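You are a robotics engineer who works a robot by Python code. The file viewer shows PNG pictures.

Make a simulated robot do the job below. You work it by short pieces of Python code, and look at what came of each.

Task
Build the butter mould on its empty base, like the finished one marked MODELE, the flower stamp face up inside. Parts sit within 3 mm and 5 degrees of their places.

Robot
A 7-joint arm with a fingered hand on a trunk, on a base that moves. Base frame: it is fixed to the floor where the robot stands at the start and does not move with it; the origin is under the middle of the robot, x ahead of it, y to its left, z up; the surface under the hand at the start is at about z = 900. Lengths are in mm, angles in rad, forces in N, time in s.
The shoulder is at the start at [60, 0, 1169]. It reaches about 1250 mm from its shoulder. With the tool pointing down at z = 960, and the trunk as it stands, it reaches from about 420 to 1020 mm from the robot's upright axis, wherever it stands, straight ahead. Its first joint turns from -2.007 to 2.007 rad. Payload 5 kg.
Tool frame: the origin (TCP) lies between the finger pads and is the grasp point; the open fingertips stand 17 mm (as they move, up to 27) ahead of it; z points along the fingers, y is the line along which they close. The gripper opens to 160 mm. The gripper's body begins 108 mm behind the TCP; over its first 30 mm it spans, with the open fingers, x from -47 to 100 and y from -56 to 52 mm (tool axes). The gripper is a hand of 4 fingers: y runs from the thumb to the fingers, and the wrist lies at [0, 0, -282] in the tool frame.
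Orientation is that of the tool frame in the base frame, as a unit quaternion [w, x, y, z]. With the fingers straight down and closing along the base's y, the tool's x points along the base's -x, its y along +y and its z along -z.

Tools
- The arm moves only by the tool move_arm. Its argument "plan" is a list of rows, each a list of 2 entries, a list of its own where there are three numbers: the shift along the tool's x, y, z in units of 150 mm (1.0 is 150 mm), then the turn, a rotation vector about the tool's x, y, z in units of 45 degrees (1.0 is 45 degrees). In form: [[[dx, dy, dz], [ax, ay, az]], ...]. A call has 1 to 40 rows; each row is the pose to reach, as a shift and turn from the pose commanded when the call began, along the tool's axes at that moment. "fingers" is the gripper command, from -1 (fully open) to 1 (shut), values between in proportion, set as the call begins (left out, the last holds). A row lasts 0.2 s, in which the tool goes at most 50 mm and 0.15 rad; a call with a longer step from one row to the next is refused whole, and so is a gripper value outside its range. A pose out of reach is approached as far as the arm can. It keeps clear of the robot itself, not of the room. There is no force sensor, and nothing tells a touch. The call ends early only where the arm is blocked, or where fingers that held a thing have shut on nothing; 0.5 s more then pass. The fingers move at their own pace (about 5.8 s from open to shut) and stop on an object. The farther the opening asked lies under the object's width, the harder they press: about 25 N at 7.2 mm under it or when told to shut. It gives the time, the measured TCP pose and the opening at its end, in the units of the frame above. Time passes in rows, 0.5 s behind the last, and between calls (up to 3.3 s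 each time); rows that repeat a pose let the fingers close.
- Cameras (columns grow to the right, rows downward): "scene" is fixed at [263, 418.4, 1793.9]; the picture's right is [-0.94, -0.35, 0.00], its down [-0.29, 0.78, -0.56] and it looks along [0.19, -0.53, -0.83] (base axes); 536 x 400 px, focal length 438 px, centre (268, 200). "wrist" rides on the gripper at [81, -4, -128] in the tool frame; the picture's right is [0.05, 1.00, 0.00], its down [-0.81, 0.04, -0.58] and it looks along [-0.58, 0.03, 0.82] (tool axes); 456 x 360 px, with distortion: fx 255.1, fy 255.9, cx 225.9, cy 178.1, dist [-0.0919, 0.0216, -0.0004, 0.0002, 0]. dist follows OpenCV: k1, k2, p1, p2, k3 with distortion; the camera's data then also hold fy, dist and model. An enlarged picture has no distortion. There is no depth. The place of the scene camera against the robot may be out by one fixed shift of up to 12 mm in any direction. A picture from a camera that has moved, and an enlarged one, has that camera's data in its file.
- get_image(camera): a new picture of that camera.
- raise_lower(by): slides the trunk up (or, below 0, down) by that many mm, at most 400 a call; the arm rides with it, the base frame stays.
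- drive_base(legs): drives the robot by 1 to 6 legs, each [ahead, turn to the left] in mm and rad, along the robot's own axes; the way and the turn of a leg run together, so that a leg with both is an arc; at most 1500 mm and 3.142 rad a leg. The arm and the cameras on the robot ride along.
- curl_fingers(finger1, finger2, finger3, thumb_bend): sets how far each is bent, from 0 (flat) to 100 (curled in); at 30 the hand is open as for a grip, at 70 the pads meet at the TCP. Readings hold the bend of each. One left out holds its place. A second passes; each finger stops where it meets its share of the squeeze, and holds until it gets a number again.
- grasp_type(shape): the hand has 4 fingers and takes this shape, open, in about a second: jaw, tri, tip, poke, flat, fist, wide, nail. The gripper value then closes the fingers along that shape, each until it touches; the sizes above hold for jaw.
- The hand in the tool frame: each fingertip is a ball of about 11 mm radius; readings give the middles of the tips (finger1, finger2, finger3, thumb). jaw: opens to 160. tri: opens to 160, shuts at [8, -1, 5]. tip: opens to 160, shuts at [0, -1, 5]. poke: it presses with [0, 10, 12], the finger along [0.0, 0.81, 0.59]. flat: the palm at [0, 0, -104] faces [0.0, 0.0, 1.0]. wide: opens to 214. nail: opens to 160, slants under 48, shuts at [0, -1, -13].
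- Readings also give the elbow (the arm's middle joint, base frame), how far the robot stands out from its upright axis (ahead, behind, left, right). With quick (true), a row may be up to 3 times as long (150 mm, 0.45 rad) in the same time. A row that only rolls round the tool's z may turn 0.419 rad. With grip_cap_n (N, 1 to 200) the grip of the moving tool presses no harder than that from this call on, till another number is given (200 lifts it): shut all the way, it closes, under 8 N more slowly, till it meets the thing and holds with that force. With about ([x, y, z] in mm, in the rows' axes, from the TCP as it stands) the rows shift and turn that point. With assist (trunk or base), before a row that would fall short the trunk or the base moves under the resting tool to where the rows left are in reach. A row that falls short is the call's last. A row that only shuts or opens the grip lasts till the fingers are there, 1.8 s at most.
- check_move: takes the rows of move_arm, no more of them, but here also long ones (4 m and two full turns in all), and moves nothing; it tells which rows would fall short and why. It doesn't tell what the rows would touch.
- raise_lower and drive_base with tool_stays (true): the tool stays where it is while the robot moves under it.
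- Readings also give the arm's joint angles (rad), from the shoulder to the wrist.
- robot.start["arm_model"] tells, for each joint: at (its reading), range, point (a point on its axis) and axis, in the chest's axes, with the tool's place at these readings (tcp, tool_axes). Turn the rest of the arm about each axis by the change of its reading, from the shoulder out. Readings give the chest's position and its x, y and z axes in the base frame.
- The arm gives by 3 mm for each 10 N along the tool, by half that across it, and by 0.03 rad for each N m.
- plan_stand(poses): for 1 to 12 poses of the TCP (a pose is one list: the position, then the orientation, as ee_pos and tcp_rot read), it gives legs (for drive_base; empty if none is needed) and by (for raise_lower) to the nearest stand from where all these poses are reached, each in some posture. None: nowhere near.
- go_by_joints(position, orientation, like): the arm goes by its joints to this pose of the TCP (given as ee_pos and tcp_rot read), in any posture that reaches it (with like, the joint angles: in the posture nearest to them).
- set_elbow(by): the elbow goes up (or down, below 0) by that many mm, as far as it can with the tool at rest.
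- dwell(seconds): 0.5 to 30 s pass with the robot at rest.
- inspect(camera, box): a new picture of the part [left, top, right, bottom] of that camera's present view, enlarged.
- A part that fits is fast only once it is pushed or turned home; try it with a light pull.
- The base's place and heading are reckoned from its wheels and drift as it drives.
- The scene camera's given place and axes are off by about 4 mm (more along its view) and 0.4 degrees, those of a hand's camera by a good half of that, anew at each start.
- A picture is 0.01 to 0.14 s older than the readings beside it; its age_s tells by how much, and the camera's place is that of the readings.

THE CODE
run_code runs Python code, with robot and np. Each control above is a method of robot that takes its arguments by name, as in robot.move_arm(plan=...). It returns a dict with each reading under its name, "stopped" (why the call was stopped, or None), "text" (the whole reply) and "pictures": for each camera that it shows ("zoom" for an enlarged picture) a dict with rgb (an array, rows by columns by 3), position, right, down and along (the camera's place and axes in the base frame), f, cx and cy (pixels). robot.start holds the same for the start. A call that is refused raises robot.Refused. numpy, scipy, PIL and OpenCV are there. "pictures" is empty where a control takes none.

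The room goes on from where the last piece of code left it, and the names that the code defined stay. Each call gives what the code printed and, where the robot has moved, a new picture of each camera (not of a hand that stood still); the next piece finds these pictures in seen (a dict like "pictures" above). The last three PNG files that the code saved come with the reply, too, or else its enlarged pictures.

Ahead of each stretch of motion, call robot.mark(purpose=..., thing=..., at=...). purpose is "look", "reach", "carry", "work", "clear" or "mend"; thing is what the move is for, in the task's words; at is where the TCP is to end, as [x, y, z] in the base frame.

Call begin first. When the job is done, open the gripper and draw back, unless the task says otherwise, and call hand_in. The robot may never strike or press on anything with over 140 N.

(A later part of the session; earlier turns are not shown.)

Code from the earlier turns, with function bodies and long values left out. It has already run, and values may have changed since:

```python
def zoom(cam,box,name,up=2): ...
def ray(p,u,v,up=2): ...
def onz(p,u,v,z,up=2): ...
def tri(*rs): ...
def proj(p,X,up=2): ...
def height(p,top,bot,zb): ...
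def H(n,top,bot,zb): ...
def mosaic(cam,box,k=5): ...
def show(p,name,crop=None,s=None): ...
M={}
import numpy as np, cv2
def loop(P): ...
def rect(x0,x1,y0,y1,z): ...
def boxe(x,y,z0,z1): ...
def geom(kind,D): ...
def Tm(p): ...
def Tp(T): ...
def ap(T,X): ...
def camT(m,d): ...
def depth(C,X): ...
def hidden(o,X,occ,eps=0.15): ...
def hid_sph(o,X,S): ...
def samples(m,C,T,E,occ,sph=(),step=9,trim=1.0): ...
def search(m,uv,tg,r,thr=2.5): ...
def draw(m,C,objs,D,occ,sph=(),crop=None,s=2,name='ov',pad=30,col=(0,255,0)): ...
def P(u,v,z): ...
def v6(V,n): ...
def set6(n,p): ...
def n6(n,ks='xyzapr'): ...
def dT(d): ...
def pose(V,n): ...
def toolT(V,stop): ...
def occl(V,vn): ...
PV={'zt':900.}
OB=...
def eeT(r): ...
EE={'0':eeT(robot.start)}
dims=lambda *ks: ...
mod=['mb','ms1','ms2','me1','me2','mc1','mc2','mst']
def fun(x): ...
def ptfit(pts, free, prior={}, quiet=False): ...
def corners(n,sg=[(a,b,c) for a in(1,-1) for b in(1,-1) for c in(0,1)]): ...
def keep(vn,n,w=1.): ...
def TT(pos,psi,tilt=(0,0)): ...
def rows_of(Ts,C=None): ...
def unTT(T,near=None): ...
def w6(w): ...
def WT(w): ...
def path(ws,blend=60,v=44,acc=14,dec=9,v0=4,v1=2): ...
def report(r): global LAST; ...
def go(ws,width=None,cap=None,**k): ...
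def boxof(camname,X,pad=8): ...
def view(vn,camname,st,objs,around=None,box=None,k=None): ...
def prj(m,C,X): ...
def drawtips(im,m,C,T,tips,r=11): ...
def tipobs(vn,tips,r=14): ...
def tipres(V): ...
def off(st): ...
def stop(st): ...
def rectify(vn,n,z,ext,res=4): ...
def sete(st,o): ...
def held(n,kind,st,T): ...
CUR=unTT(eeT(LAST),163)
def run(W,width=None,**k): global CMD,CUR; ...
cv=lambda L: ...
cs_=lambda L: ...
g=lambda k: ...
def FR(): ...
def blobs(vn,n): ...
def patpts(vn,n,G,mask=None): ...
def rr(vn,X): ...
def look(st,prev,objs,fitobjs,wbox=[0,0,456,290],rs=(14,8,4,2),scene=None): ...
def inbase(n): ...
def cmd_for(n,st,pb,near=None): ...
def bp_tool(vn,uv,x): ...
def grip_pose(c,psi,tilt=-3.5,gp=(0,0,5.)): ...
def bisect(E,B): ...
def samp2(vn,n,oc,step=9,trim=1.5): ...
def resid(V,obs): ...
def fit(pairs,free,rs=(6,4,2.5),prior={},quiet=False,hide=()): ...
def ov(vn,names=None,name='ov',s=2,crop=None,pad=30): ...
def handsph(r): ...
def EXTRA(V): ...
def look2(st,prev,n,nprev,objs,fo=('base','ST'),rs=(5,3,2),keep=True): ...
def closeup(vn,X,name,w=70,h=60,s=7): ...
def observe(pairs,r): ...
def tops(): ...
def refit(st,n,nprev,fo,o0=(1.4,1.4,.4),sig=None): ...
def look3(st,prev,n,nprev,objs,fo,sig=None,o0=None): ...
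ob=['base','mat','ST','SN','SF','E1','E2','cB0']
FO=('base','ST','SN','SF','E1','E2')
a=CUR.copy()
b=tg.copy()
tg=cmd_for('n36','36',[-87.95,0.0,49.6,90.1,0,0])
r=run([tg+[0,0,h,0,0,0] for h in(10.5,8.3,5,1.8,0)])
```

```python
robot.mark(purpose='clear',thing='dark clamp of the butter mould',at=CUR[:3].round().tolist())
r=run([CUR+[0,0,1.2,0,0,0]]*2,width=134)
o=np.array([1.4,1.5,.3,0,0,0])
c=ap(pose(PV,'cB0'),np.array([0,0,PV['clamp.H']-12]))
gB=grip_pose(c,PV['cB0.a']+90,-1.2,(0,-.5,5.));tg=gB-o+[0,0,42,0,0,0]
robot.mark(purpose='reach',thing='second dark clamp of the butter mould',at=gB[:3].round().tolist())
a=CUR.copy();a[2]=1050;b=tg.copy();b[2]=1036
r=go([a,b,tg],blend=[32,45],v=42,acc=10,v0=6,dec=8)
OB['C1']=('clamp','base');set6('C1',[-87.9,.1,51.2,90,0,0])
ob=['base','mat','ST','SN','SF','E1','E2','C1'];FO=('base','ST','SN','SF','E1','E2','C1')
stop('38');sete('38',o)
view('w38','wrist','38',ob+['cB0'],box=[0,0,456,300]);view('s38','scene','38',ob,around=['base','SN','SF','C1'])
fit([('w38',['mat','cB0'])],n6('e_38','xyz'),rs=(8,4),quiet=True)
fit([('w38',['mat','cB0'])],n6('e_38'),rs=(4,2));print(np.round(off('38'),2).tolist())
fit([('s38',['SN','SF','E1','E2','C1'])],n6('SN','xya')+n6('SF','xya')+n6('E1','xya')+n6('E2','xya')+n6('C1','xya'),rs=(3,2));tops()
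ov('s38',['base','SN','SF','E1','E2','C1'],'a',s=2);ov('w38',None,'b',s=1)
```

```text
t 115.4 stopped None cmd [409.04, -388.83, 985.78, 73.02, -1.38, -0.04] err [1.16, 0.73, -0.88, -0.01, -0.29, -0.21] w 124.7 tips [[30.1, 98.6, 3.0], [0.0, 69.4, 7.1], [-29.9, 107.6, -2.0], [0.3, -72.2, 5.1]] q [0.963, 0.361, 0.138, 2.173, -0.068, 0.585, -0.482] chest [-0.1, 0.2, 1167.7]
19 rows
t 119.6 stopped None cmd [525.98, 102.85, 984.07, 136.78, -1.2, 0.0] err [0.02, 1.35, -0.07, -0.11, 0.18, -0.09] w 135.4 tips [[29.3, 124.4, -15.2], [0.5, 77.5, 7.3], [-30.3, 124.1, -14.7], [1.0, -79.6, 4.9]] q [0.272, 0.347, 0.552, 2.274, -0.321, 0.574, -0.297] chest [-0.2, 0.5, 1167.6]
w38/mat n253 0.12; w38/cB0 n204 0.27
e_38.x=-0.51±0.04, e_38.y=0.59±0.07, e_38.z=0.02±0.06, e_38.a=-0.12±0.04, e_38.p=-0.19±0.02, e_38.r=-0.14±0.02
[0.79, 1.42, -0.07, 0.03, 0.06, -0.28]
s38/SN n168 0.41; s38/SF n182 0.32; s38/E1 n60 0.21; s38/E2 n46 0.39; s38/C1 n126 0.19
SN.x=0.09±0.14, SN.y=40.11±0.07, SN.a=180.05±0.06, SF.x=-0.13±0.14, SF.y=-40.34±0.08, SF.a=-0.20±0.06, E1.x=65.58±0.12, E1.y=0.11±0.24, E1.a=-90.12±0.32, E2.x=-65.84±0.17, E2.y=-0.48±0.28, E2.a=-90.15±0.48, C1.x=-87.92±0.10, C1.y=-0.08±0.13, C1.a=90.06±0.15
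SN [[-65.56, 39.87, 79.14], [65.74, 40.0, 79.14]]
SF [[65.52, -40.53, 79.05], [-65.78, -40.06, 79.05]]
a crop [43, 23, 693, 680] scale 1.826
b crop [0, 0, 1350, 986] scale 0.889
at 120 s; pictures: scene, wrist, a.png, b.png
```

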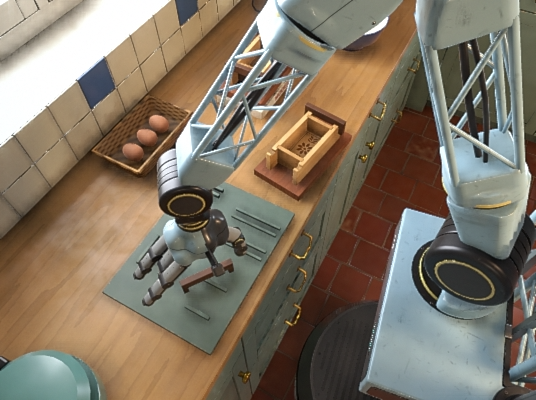

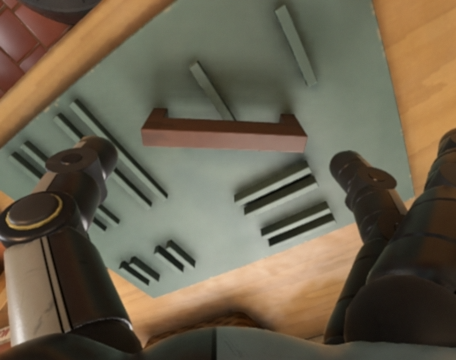

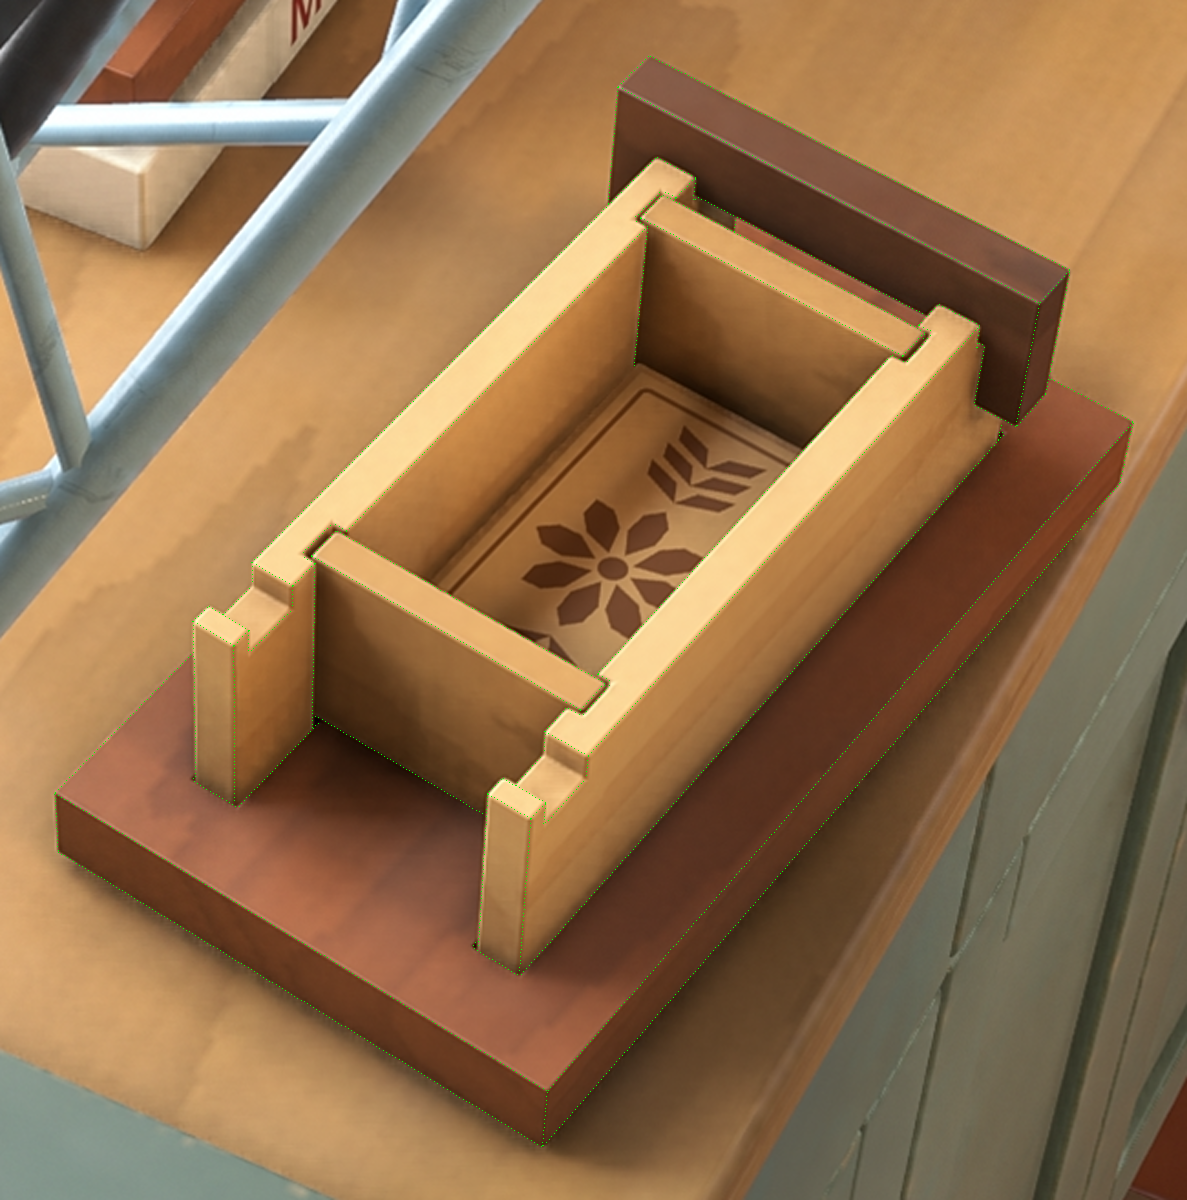

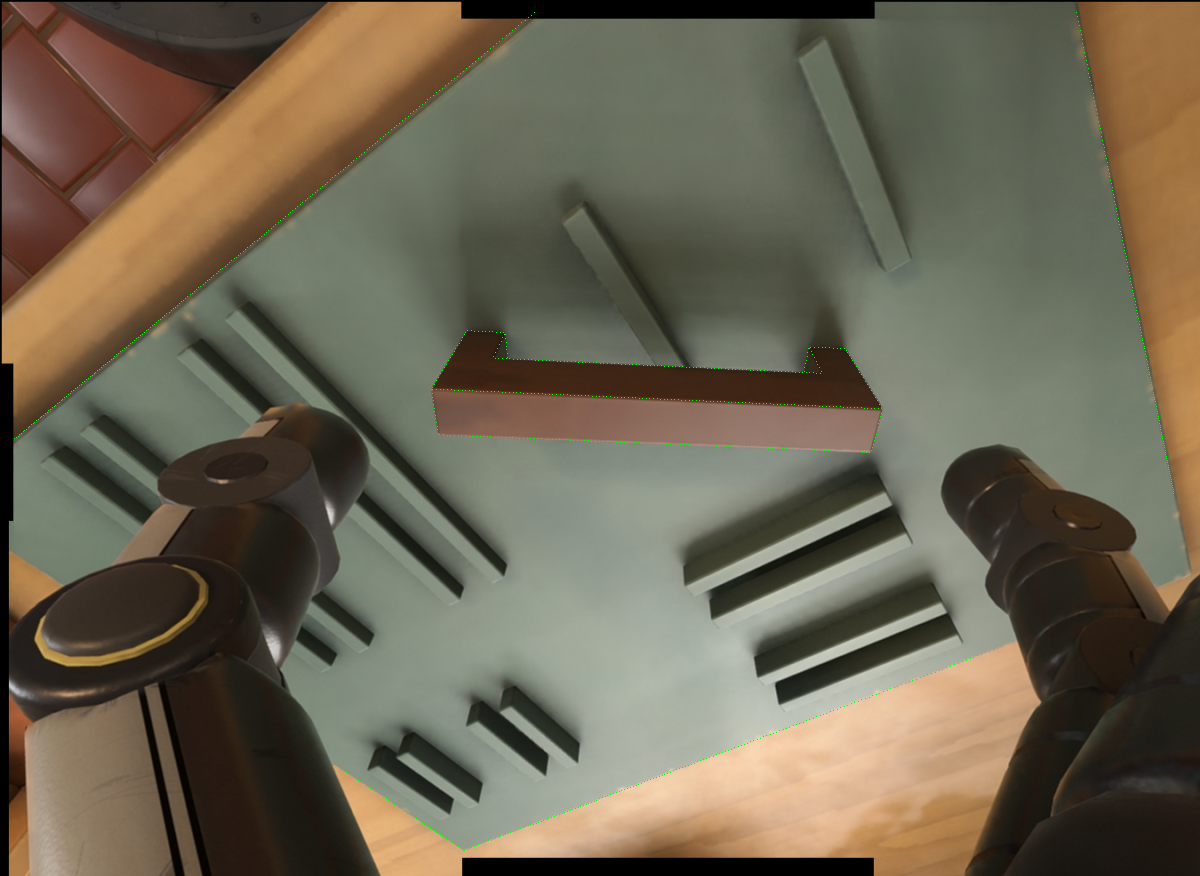

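```python
tg=gB-off('38')
r=go([tg],width=128,v=15,dec=4,acc=6)
r=run([CUR.copy()]*2,width=104,grip_cap_n=14)
stop('39');sete('39',off('38'))
held('n39','clamp','39',np.linalg.inv(toolT(PV,'39'))@pose(PV,'cB0'))
look('39','38',ob+['n39'],['mat'],rs=(6,3,2),wbox=[0,0,456,300],scene=['n39'])
fit([('w39',['n39']),('s39',['n39'])],n6('n39'),rs=(10,5,3,2))
print(np.round(Tp(pose(PV,'n39')),2),Tp(pose(PV,'cB0')))
tp=ap(np.linalg.inv(Tm(v6(PV,'n39'))),np.array(r['fingertips']));print('tips',tp)
assert abs(tp[1,1])<2 and abs(tp[3,1])<2 and 132<abs(tp[1,0]-tp[3,0])<139.5
tg=cmd_for('n39','39',[88.0,-0.3,84,-90,0,0],near=72)+off('39')-np.array([1.1,1.4,1.0,-.1,-.2,0]);print(tg)
assert abs(tg[3]-72.7)<3
robot.mark(purpose='carry',thing='second dark clamp of the butter mould',at=(tg[:3]-[0,0,33]).round().tolist())
a=CUR.copy();a[2]=1040;b=tg.copy();b[2]=1044
r=go([a,b,tg],blend=[45,22],v=32,acc=7,v0=3,dec=6)
assert not r['stopped']
look3('40','39','n40','n39',ob,FO,o0=(1.1,1.4,1.0))
ov('s40',['base','n40','SN','SF'],'a',s=2);ov('w40',None,'b',s=1.5)
```

```text
6 rows
t 121.2 stopped None cmd [526.59, 102.93, 942.44, 136.76, -1.26, 0.28] err [1.91, 0.17, 0.86, 0.06, -0.04, -0.13] w 127.4 tips [[29.3, 124.4, -15.2], [0.4, 75.0, 6.0], [-30.2, 124.8, -14.0], [0.4, -76.4, 3.9]] q [0.222, 0.426, 0.49, 2.285, -0.389, 0.49, -0.241] chest [-0.2, 0.3, 1167.6]
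t 122.7 stopped None cmd [526.59, 102.93, 942.44, 136.76, -1.26, 0.28] err [2.01, 0.27, 1.06, 0.17, 0.01, -0.03] w 110.0 tips [[29.8, 108.2, -1.6], [0.5, 63.8, 5.9], [-30.9, 109.1, -2.3], [0.0, -69.7, 3.8]] q [0.222, 0.426, 0.49, 2.285, -0.389, 0.492, -0.241] chest [-0.1, 0.4, 1167.6]
w39/mat n132 0.14
e_39.x=0.85±0.23, e_39.y=-1.44±0.20, e_39.z=-0.18±0.33, e_39.a=-0.01±0.10, e_39.p=0.02±0.10, e_39.r=0.20±0.03
off [0.4, -0.21, 1.21, -0.03, -0.0, -0.01]
w39/n39 n248 0.26; s39/n39 n26 0.90
n39.x=0.66±0.08, n39.y=-2.87±0.07, n39.z=35.50±0.15, n39.a=89.89±0.18, n39.p=-1.02±0.32, n39.r=179.48±0.16
[525.  101.8 908.1  46.8  -0.2  -0.2] [527.1 104.1 907.3  46.8   0.    0. ]
tips [[110.5  28.6  39.3]
 [ 66.1  -0.6  30.8]
 [111.2 -32.1  39.5]
 [-67.4  -0.8  30.5]]
[ 462.9 -222.7 1020.4   72.7   -0.8    0.5]
20 rows
t 127.2 stopped None cmd [462.95, -222.73, 1020.41, 72.71, -0.81, 0.52] err [0.85, -0.17, 0.49, 0.21, -0.12, -0.21] w 118.2 tips [[29.9, 95.2, 4.0], [0.5, 63.8, 5.9], [-29.9, 94.6, 5.0], [-0.1, -70.6, 4.6]] q [0.749, 0.22, 0.265, 2.292, -0.084, 0.625, -0.124] chest [-0.1, 0.4, 1167.9]
w40/base n256 0.27; w40/ST n54 0.41; w40/SN n206 0.44; w40/SF n191 0.28; w40/E1 n25 0.29; w40/E2 n52 1.03; w40/C1 n112 0.40; w40/n40 n229 0.17; s40/n40 n110 0.18
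e_40.x=1.76±0.05, e_40.y=-0.44±0.06, e_40.z=-0.16±0.08, e_40.a=-0.14±0.04, e_40.p=0.04±0.03, e_40.r=0.07±0.02, n40.x=0.75±0.08, n40.y=-3.29±0.07, n40.z=34.47±0.17, n40.a=90.01±0.11, n40.p=-1.72±0.19, n40.r=179.57±0.14
off [0.94, 1.65, 0.65, 0.14, -0.26, -0.17] in base [88.16, 0.33, 84.67, -89.89, 0.65, -0.08]
a crop [43, 89, 693, 656] scale 1.846
b crop [389, 0, 1074, 969] scale 1.238
at 127 s; pictures: scene, wrist, a.png, b.png
```

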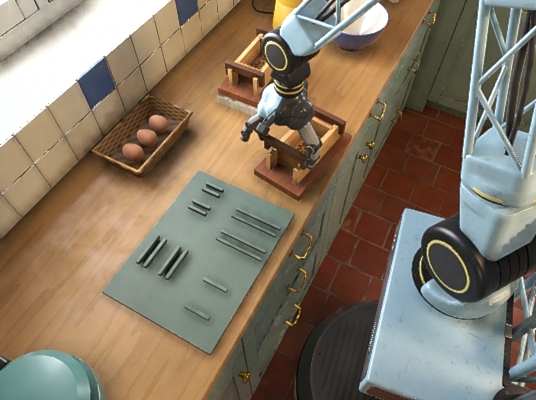

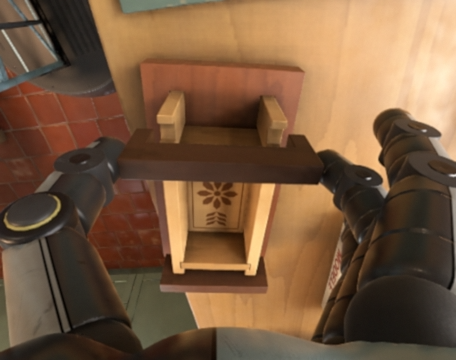

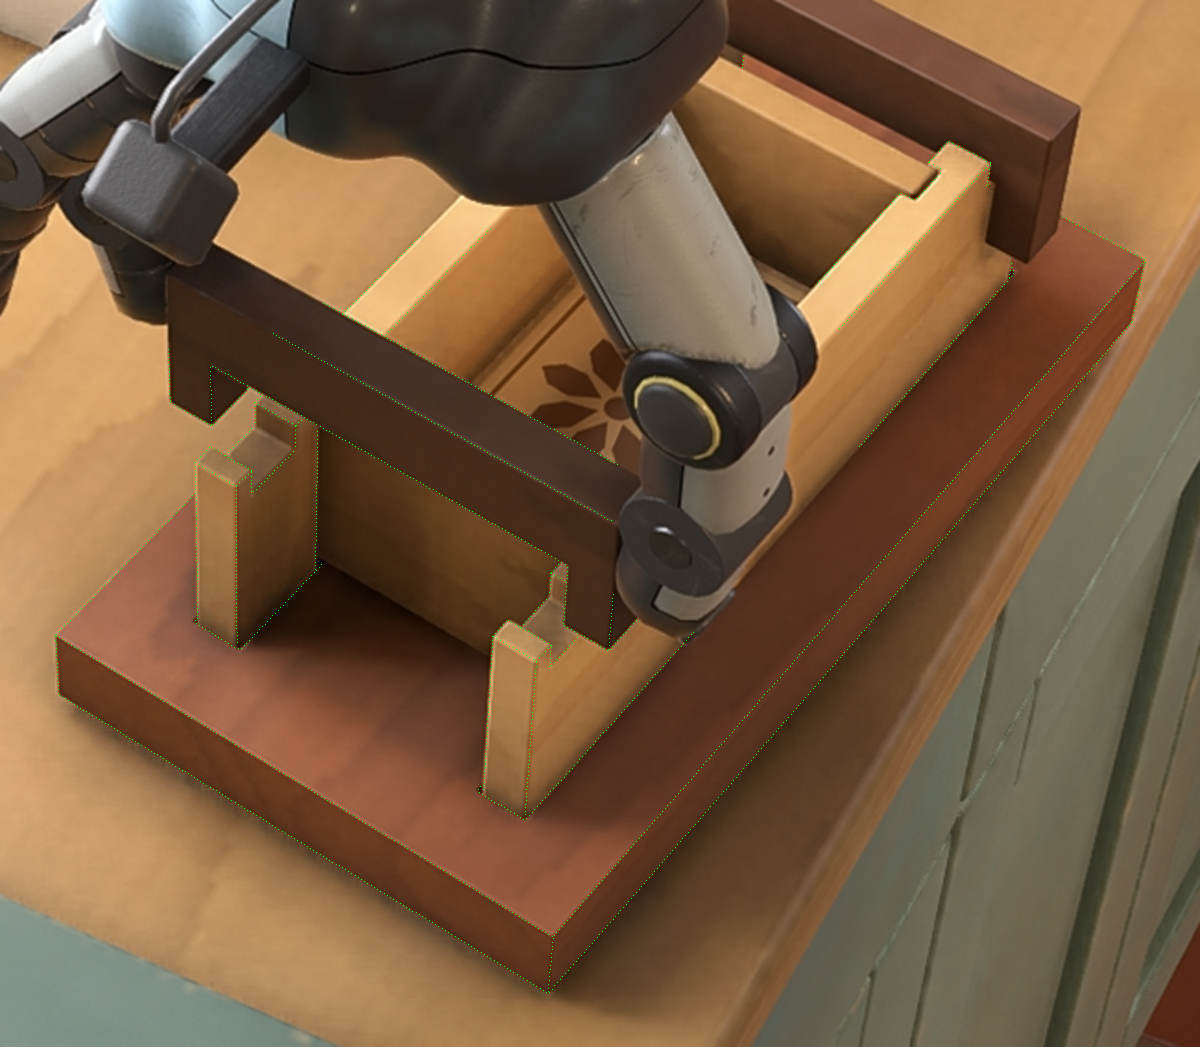

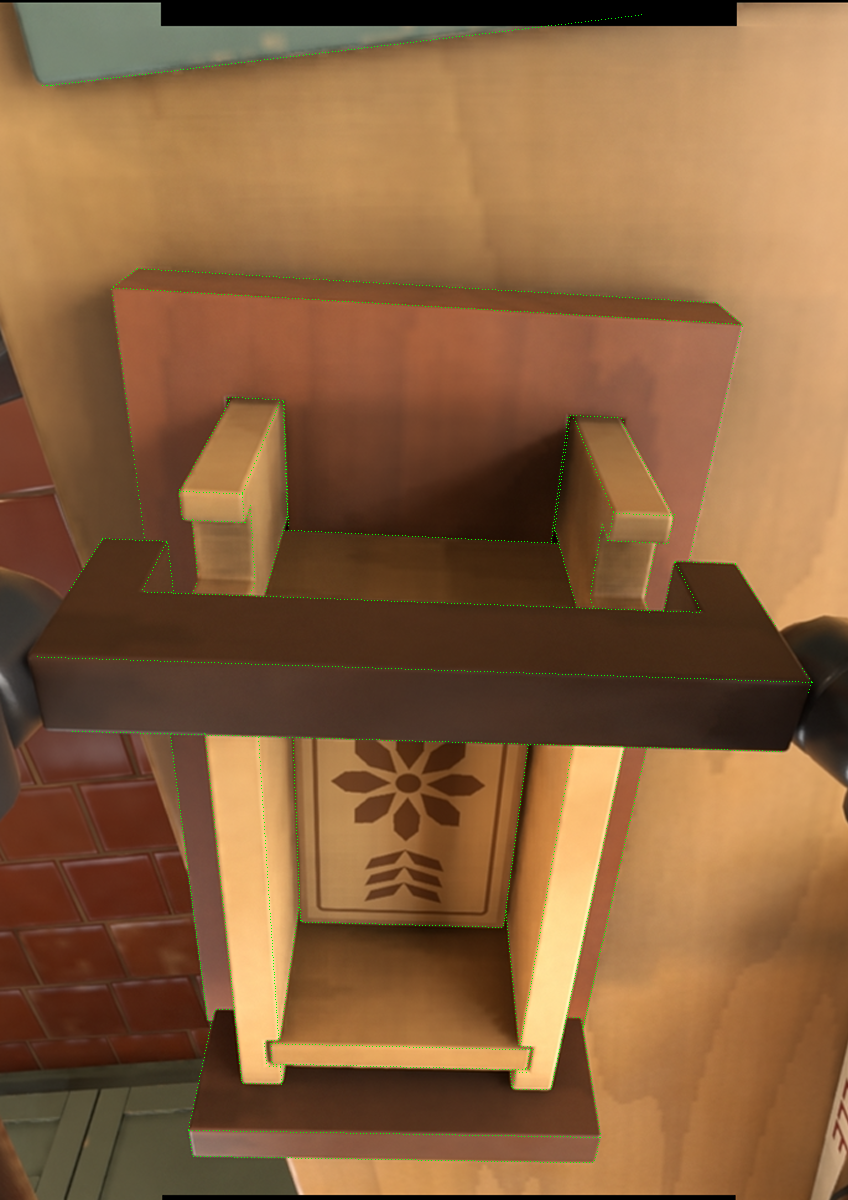

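```python
fit([('w40',list(FO)+['n40']),('s40',['n40','SN','SF']),('s38',['SN','SF'])],n6('e_40')+n6('n40')+n6('SN','xyar')+n6('SF','xyar'),rs=(3,2));tops();print(inbase('n40'))
ym=np.mean([ap(Tm(v6(PV,n)),np.array([s*88,0,54.]))[1] for n,s in(('SN',-1),('SF',1))]);print(ym)
tg=cmd_for('n40','40',[88.0,ym,73.5,-90,0,0]);print(tg)
r=run([tg+[0,0,h,0,0,0] for h in(7.5,3,0.8,0)])
look3('41','40','n41','n40',ob,FO,sig=.5)
ov('w41',None,'b',s=2,crop=[430,300,1030,560])
```

```text
w40/base n256 0.26; w40/ST n54 0.40; w40/SN n198 0.30; w40/SF n188 0.23; w40/E1 n25 0.33; w40/E2 n52 1.01; w40/C1 n112 0.42; w40/n40 n227 0.16; s40/n40 n109 0.17; s40/SN n108 0.26; s40/SF n96 0.64; s38/SN n169 0.29; s38/SF n182 0.35
e_40.x=1.73±0.05, e_40.y=-0.43±0.08, e_40.z=-0.14±0.08, e_40.a=-0.15±0.05, e_40.p=0.05±0.03, e_40.r=0.07±0.02, n40.x=0.74±0.08, n40.y=-3.29±0.07, n40.z=34.48±0.18, n40.a=90.02±0.12, n40.p=-1.74±0.19, n40.r=179.58±0.14, SN.x=0.06±0.06, SN.y=39.77±0.13, SN.a=180.08±0.03, SN.r=0.15±0.14, SF.x=-0.20±0.08, SF.y=-40.46±0.14, SF.a=-0.20±0.04, SF.r=-0.18±0.15
SN [[-65.59, 39.84, 79.14], [65.71, 40.02, 79.14]]
SF [[65.45, -40.51, 79.05], [-65.85, -40.04, 79.05]]
[88.12, 0.31, 84.63, -89.89, 0.65, -0.07]
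-0.2923497034927429
[ 463.1 -223.  1009.3   72.6   -1.5    0.6]
t 128.0 stopped None cmd [463.1, -222.96, 1009.31, 72.6, -1.46, 0.59] err [1.5, 1.26, 1.89, -0.26, 0.16, 0.02] w 118.2 tips [[29.9, 95.2, 4.0], [0.5, 63.8, 5.9], [-29.9, 94.6, 5.0], [-0.1, -70.6, 4.6]] q [0.749, 0.237, 0.262, 2.3, -0.082, 0.593, -0.12] chest [0.0, 0.3, 1167.9]
w41/base n266 0.23; w41/ST n59 0.29; w41/SN n168 0.35; w41/SF n197 0.33; w41/E1 n26 0.19; w41/E2 n54 0.41; w41/C1 n79 0.61; w41/n41 n228 0.20; s41/n41 n105 0.17
e_41.x=0.16±0.04, e_41.y=0.07±0.06, e_41.z=0.28±0.08, e_41.a=-0.16±0.04, e_41.p=0.07±0.03, e_41.r=0.01±0.02, n41.x=0.74±0.08, n41.y=-3.30±0.07, n41.z=34.49±0.17, n41.a=89.99±0.12, n41.p=-1.71±0.20, n41.r=179.59±0.14
off [1.62, 1.39, 1.62, -0.26, 0.0, 0.09] in base [88.16, -0.84, 74.5, -90.37, 0.24, 0.27]
b crop [430, 300, 1030, 560] scale 2
at 128 s; pictures: scene, wrist, b.png
```

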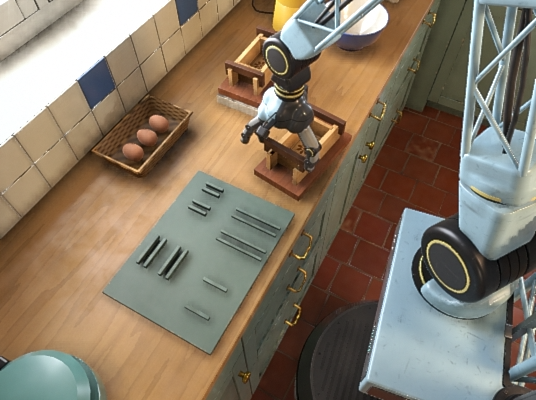

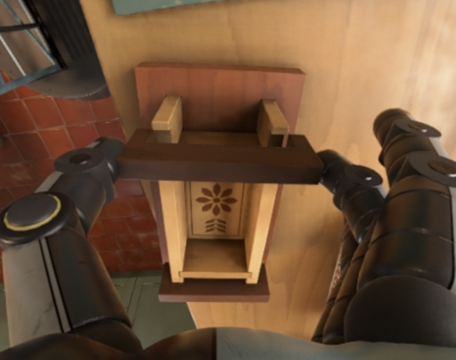

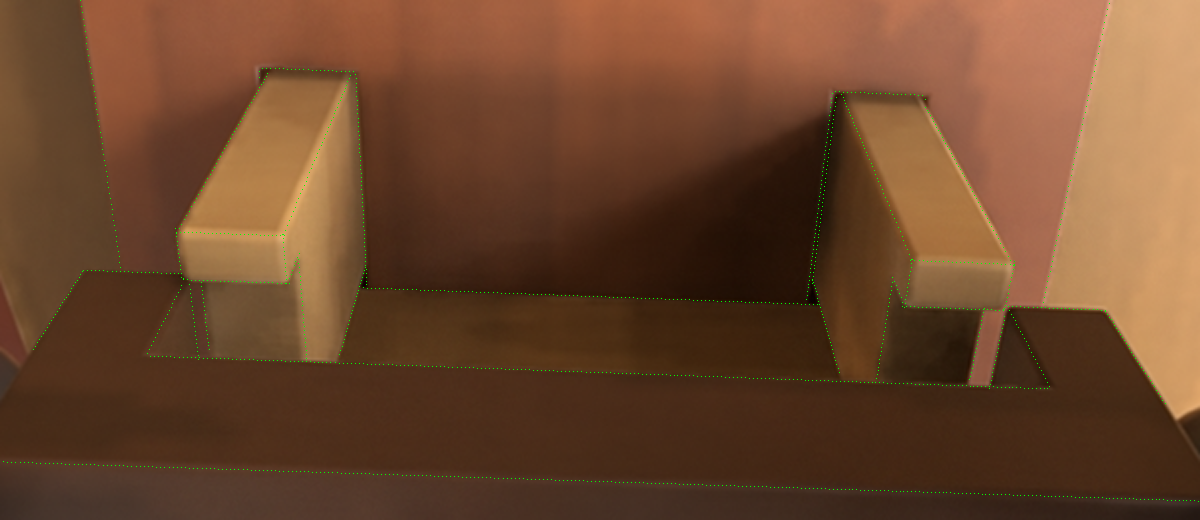

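```python
tg=cmd_for('n41','41',[88.05,ym-.08,61.5,-90.15,0.1,0.1]);print(tg)
r=run([tg+[0,0,h,0,0,0] for h in(12,10.5,8,4.5,1.5,0)])
look3('42','41','n42','n41',ob,FO,sig=.5)
ov('w42',None,'b',s=2,crop=[430,300,1030,620]);closeup('s42',[88,0,75],'a',160,120,3)
```

```text
[ 462.6 -222.8  996.3   72.8   -1.6    0.4]
t 129.5 stopped None cmd [462.58, -222.79, 996.32, 72.82, -1.61, 0.42] err [1.42, 1.09, 1.18, 0.09, 0.0, -0.18] w 118.2 tips [[29.9, 95.2, 4.0], [0.5, 63.8, 5.9], [-29.9, 94.6, 5.0], [-0.1, -70.6, 4.6]] q [0.737, 0.258, 0.251, 2.314, -0.103, 0.553, -0.108] chest [-0.1, 0.3, 1167.9]
w42/base n281 0.23; w42/ST n63 0.35; w42/SN n176 0.50; w42/SF n189 0.36; w42/E1 n66 0.31; w42/E2 n57 0.35; w42/C1 n28 0.23; w42/n42 n200 0.35; s42/n42 n89 0.26
e_42.x=0.33±0.04, e_42.y=-0.47±0.05, e_42.z=0.09±0.07, e_42.a=-0.14±0.04, e_42.p=0.06±0.03, e_42.r=0.06±0.02, n42.x=0.72±0.09, n42.y=-3.26±0.09, n42.z=34.56±0.19, n42.a=89.94±0.13, n42.p=-1.56±0.22, n42.r=179.59±0.17
off [1.07, 1.54, 1.08, 0.03, -0.14, -0.11] in base [87.88, 0.08, 60.88, -89.8, -0.18, -0.11]
b crop [430, 300, 1030, 620] scale 2
a (240, 320, 3) scale 3
at 130 s; pictures: scene, wrist, b.png, a.png
```

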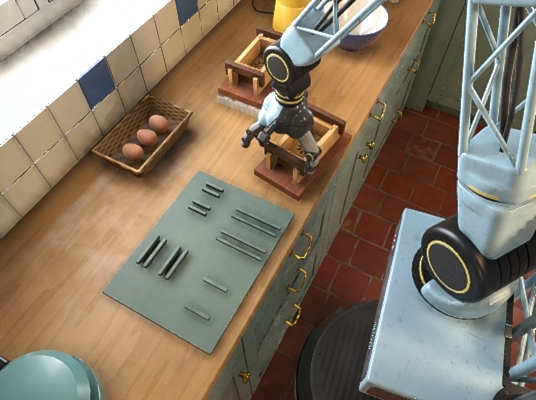

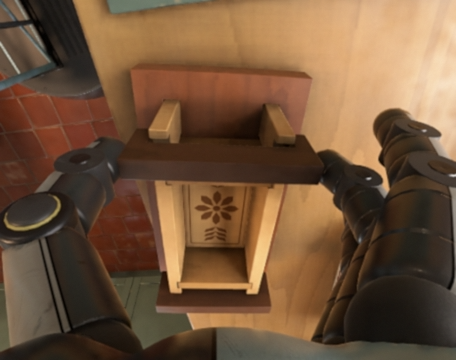

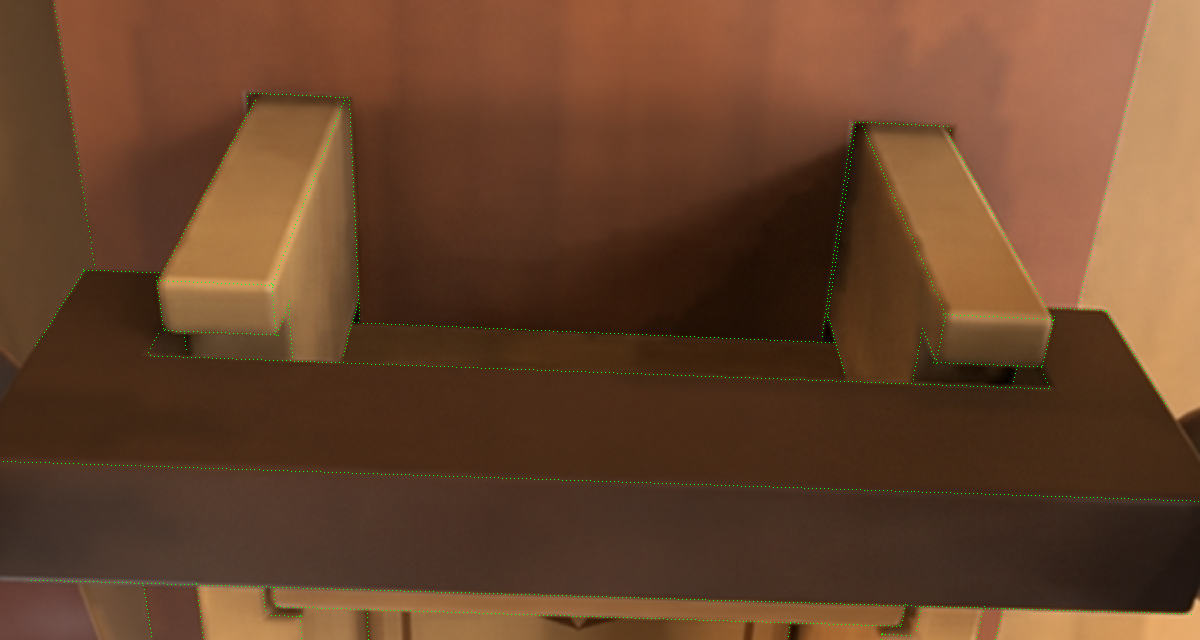

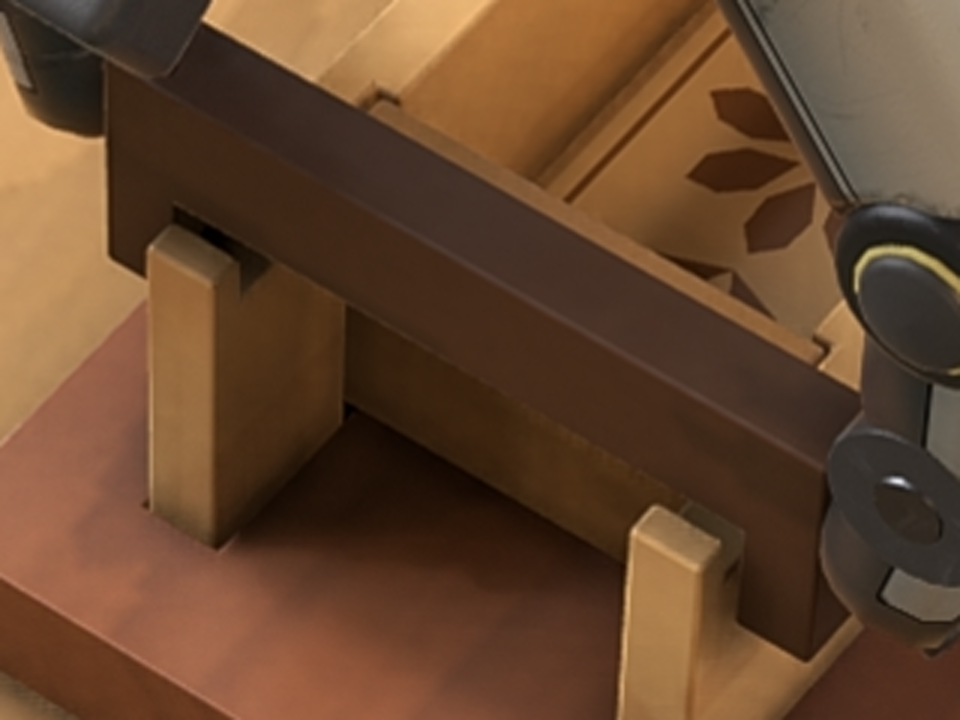

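```python
tg=cmd_for('n42','42',[87.95,-0.1,49.8,-89.95,-.1,0]);print(tg)
robot.mark(purpose='work',thing='second dark clamp of the butter mould',at=tg[:3].round().tolist())
r=run([tg+[0,0,h,0,0,0] for h in(9.5,7,4,1.4,0)])
look3('43','42','n43','n42',ob,FO,sig=.5)
closeup('s43',[88,0,70],'a',160,120,3)
```

```text
[ 462.8 -222.9  985.2   72.7   -1.5    0.5]
t 130.7 stopped None cmd [462.79, -222.86, 985.23, 72.67, -1.52, 0.52] err [1.31, 0.26, 1.97, 0.24, -0.08, -0.28] w 118.2 tips [[29.9, 95.2, 4.0], [0.5, 63.8, 5.9], [-29.9, 94.6, 5.0], [-0.1, -70.6, 4.6]] q [0.73, 0.278, 0.246, 2.318, -0.113, 0.531, -0.098] chest [-0.3, 0.4, 1168.0]
w43/base n294 0.22; w43/ST n63 0.29; w43/SN n174 0.58; w43/SF n178 0.36; w43/E1 n116 0.33; w43/E2 n58 0.31; w43/C1 n21 0.79; w43/n43 n200 0.58; s43/n43 n81 0.34
e_43.x=1.09±0.04, e_43.y=-0.33±0.04, e_43.z=-0.15±0.06, e_43.a=-0.11±0.04, e_43.p=0.05±0.03, e_43.r=0.07±0.02, n43.x=0.74±0.09, n43.y=-3.26±0.08, n43.z=34.39±0.19, n43.a=89.85±0.13, n43.p=-1.36±0.23, n43.r=179.59±0.18
off [1.31, 1.39, 2.11, 0.17, -0.19, -0.23] in base [87.81, -0.4, 51.0, -89.73, -0.36, -0.13]
a (240, 320, 3) scale 3
at 131 s; pictures: scene, wrist, a.png
```

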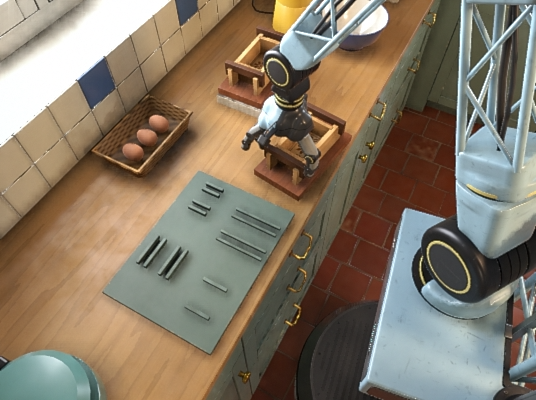

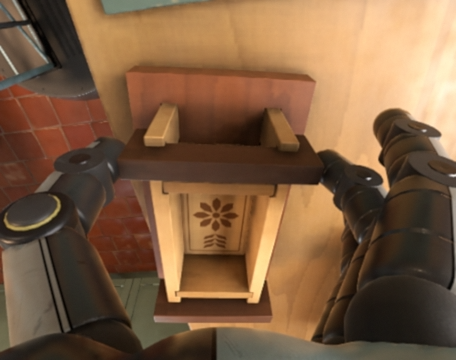

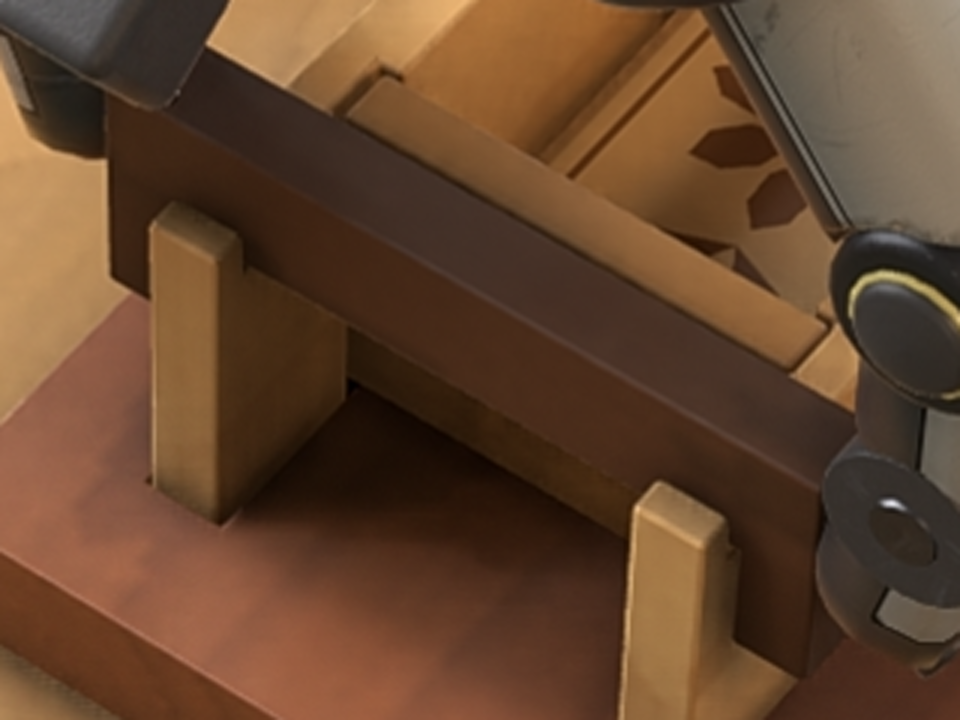

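```python
robot.mark(purpose='clear',thing='butter mould',at=[555,-150,1120])
r=run([CUR+[0,0,.9,0,0,0]]*2,width=140)
a=CUR.copy();a[2]=1070
r=go([a,[555,-150,1120,62,0,0]],width=160,blend=45,v=32,acc=8,v0=5,dec=8)
OB['C2']=('clamp','base');set6('C2',[87.9,-.3,51.1,-90,0,0])
fin=['ST','SN','SF','E1','E2','C1','C2'];ob=['base','mat']+fin
stop('44');sete('44',np.r_[1.3,1.4,.3,(unTT(EE['44'],CUR[3])-CUR)[3:]])
view('w44','wrist','44',ob,box=[100,60,360,320],k=4);view('s44','scene','44',ob+mod,box=[208,20,362,205])
fit([('w44',['base','mat','SN','SF'])],n6('e_44','xyz'),rs=(8,4),quiet=True)
fit([('w44',ob)],n6('e_44'),rs=(4,2),quiet=True)
b0=v6(PV,'base')
fit([('w44',ob),('s44',['base']+fin)],n6('e_44')+n6('base','xya')+sum([n6(n) for n in fin[1:]],[]),rs=(3,2),hide=('e_',))
print('base moved',np.round(v6(PV,'base')-b0,2).tolist())
for n,mn in zip(fin[1:],['ms2','ms1','me1','me2','mc2','mc1']): print(n,np.round(v6(PV,n),1).tolist(),'model',np.round(v6(PV,mn),1).tolist())
show(M['s44'],'a',s=1.1);ov('w44',['base']+fin,'b',s=2)
A_=rectify('s17','ST',PV['stamp.H'],(60,34),5);B_=rectify('s44','ST',PV['stamp.H'],(60,34),5);show(np.vstack([A_,B_]),'c',s=1)
```

```text
t 132.6 stopped None cmd [462.79, -222.86, 986.13, 72.67, -1.52, 0.52] err [1.31, 0.26, 0.87, 0.24, -0.08, -0.28] w 139.8 tips [[30.6, 122.8, -13.0], [-0.1, 81.6, 5.9], [-29.9, 125.4, -15.5], [-0.4, -83.5, 4.0]] q [0.73, 0.278, 0.244, 2.32, -0.113, 0.529, -0.098] chest [-0.1, 0.3, 1167.9]
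11 rows
t 135.3 stopped None cmd [555.0, -150.0, 1120.0, 62.0, 0.0, 0.0] err [1.2, 0.6, 0.9, 0.1, -0.29, -0.18] w 159.4 tips [[30.6, 122.8, -13.0], [-0.4, 90.5, 6.3], [-29.9, 125.4, -15.5], [0.0, -93.6, 3.5]] q [0.565, 0.18, 0.305, 2.065, -0.073, 0.902, 0.267] chest [0.0, 0.2, 1167.9]
w44/base n220 0.13; w44/mat n98 0.19; w44/ST n33 0.48; w44/SN n149 0.31; w44/SF n149 0.28; w44/E1 n78 0.18; w44/E2 n50 0.48; w44/C1 n103 0.34; w44/C2 n163 0.75; s44/base n254 0.15; s44/ST n30 0.19; s44/SN n133 0.34; s44/SF n110 0.22; s44/E1 n60 0.12; s44/E2 n49 1.13; s44/C1 n124 0.33; s44/C2 n99 0.52
base.x=435.73±0.05, base.y=-303.68±0.05, base.a=72.73±0.03, SN.x=0.15±0.18, SN.y=39.94±0.23, SN.z=16.89±0.16, SN.a=180.03±0.06, SN.p=0.08±0.08, SN.r=-0.02±0.23, SF.x=0.17±0.22, SF.y=-40.05±0.14, SF.z=17.03±0.22, SF.a=-0.19±0.05, SF.p=-0.09±0.09, SF.r=0.14±0.16, E1.x=65.63±0.25, E1.y=0.12±0.72, E1.z=22.84±0.34, E1.a=-89.98±0.72, E1.p=-0.04±0.98, E1.r=-0.14±0.18, E2.x=-73.33±0.99, E2.y=-3.03±0.97, E2.z=24.84±0.52, E2.a=-87.91±1.16, E2.p=-2.71±1.10, E2.r=-9.54±1.01, C1.x=-88.38±0.31, C1.y=-0.08±0.16, C1.z=50.78±0.26, C1.a=89.71±0.32, C1.p=-0.44±0.30, C1.r=0.23±0.43, C2.x=87.76±0.23, C2.y=-0.38±0.16, C2.z=50.82±0.37, C2.a=-89.89±0.22, C2.p=0.12±0.32, C2.r=0.02±0.26
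base moved [-0.05, -0.01, 0.0, 0.0, 0.0, 0.0]
SN [0.2, 39.9, 16.9, 180.0, 0.1, -0.0] model [-0.5, 39.4, 16.1, 180.0, 0.0, 0.0]
SF [0.2, -40.1, 17.0, -0.2, -0.1, 0.1] model [-0.1, -40.4, 16.4, 0.0, 0.0, 0.0]
E1 [65.6, 0.1, 22.8, -90.0, -0.0, -0.1] model [65.2, -0.4, 22.4, 90.0, 0.0, 0.0]
E2 [-73.3, -3.0, 24.8, -87.9, -2.7, -9.5] model [-65.6, -0.4, 22.4, 90.0, 0.0, 0.0]
C1 [-88.4, -0.1, 50.8, 89.7, -0.4, 0.2] model [-88.5, -0.7, 50.3, 90.0, 0.0, 0.0]
C2 [87.8, -0.4, 50.8, -89.9, 0.1, 0.0] model [87.7, -0.4, 50.6, 90.0, 0.0, 0.0]
a (1109, 928, 3) scale 1.1
b crop [131, 221, 649, 904] scale 1.757
c (680, 600, 3) scale 1
at 135 s; pictures: scene, wrist, a.png, b.png, c.png
```

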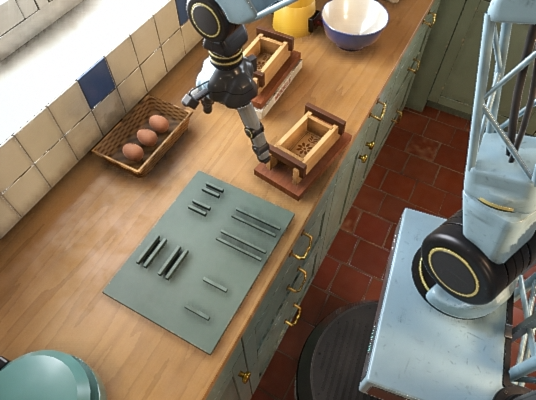

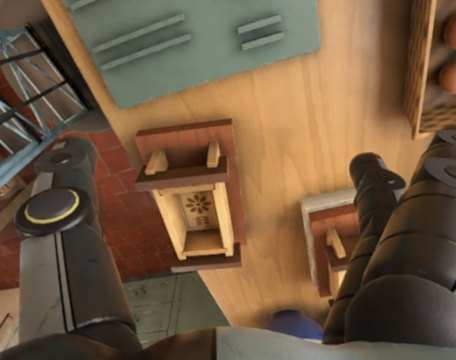

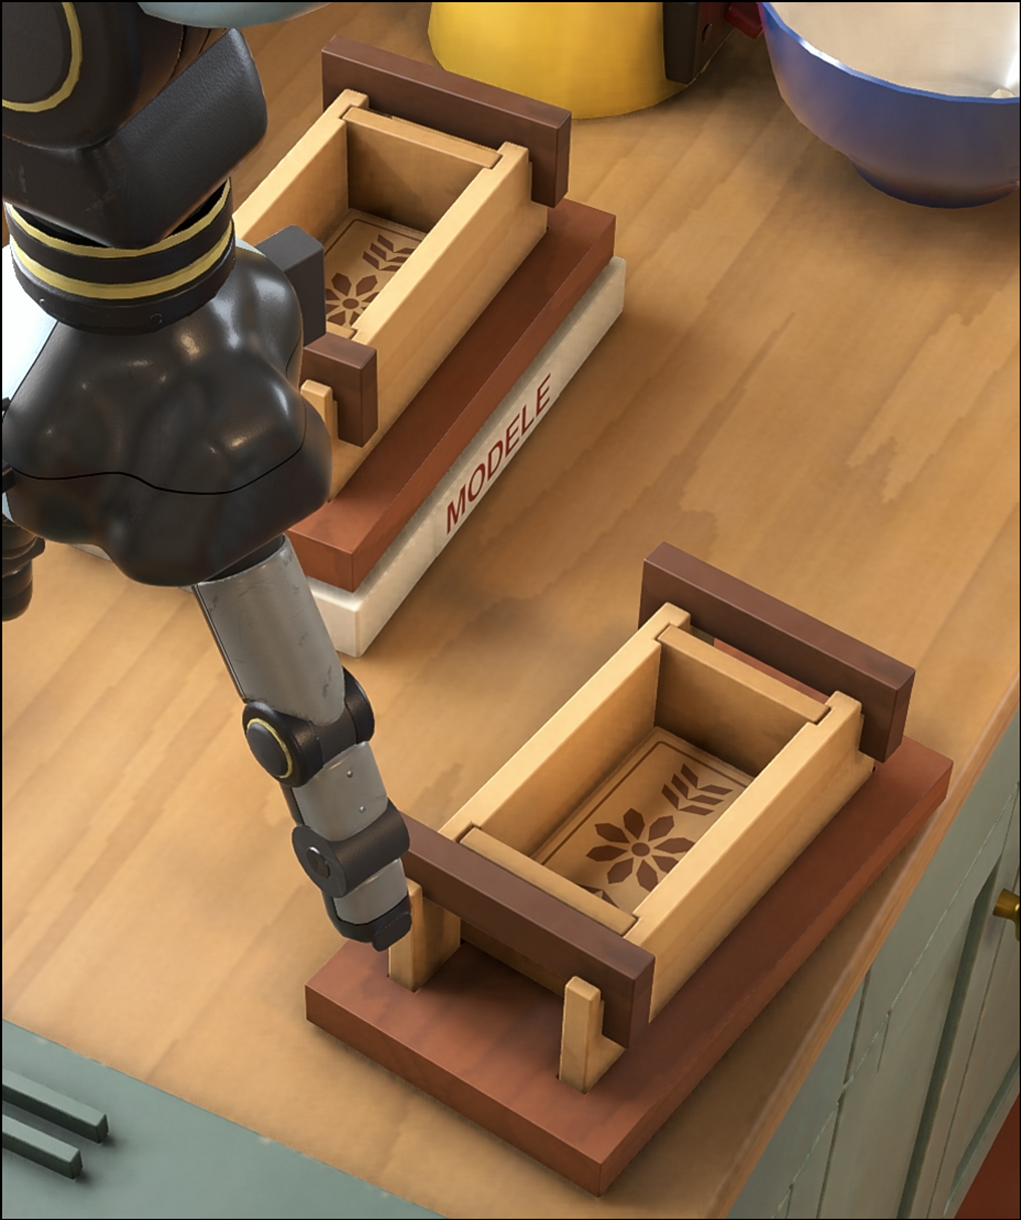

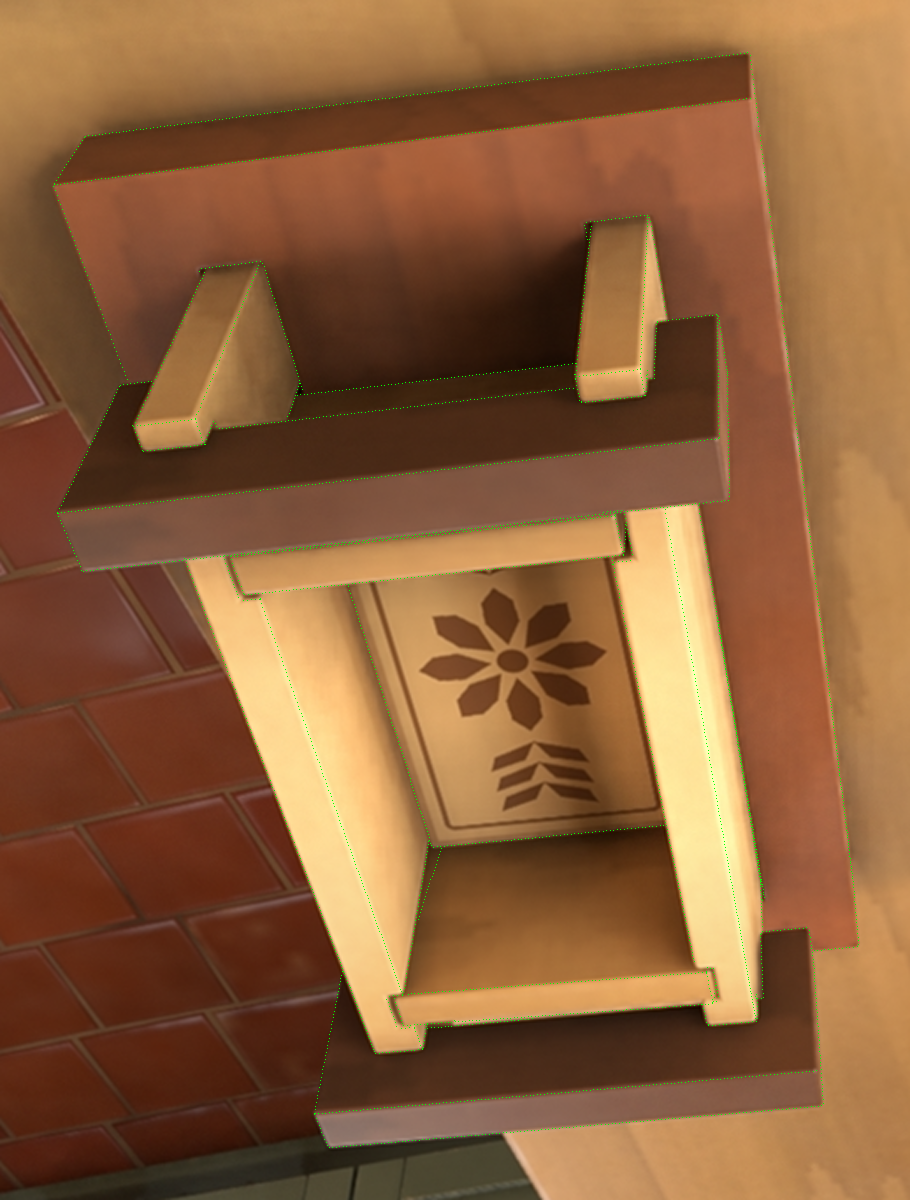

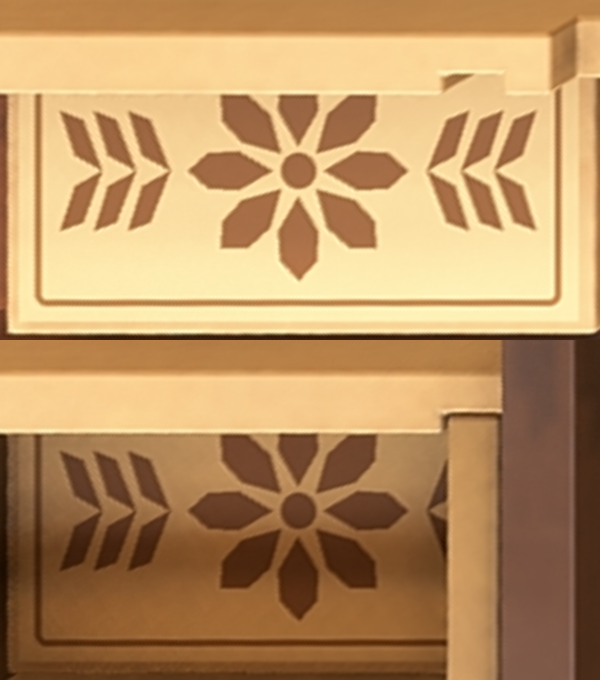

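```python
print('top centre by the free fit',ap(Tm(v6(PV,'E2')),np.array([0,0,PV['end.H']])))
set6('E2',[-65.85,-.4,22.75,-90,0,0])
fit([('w44',['E2']),('s44',['E2']),('w43',['E2'])],n6('E2','xyza'),rs=(2,1.5))
ov('s44',['E2'],'a',s=5)
```

```text
top centre by the free fit [-64.1  -0.1  80.2]
w44/E2 n36 1.00; s44/E2 n45 0.37; w43/E2 n35 0.04
E2.x=-65.71±0.29, E2.y=-0.48±0.11, E2.z=22.81±0.19, E2.a=-90.12±0.30
a crop [567, 537, 783, 686] scale 5
at 135 s; pictures: a.png
```

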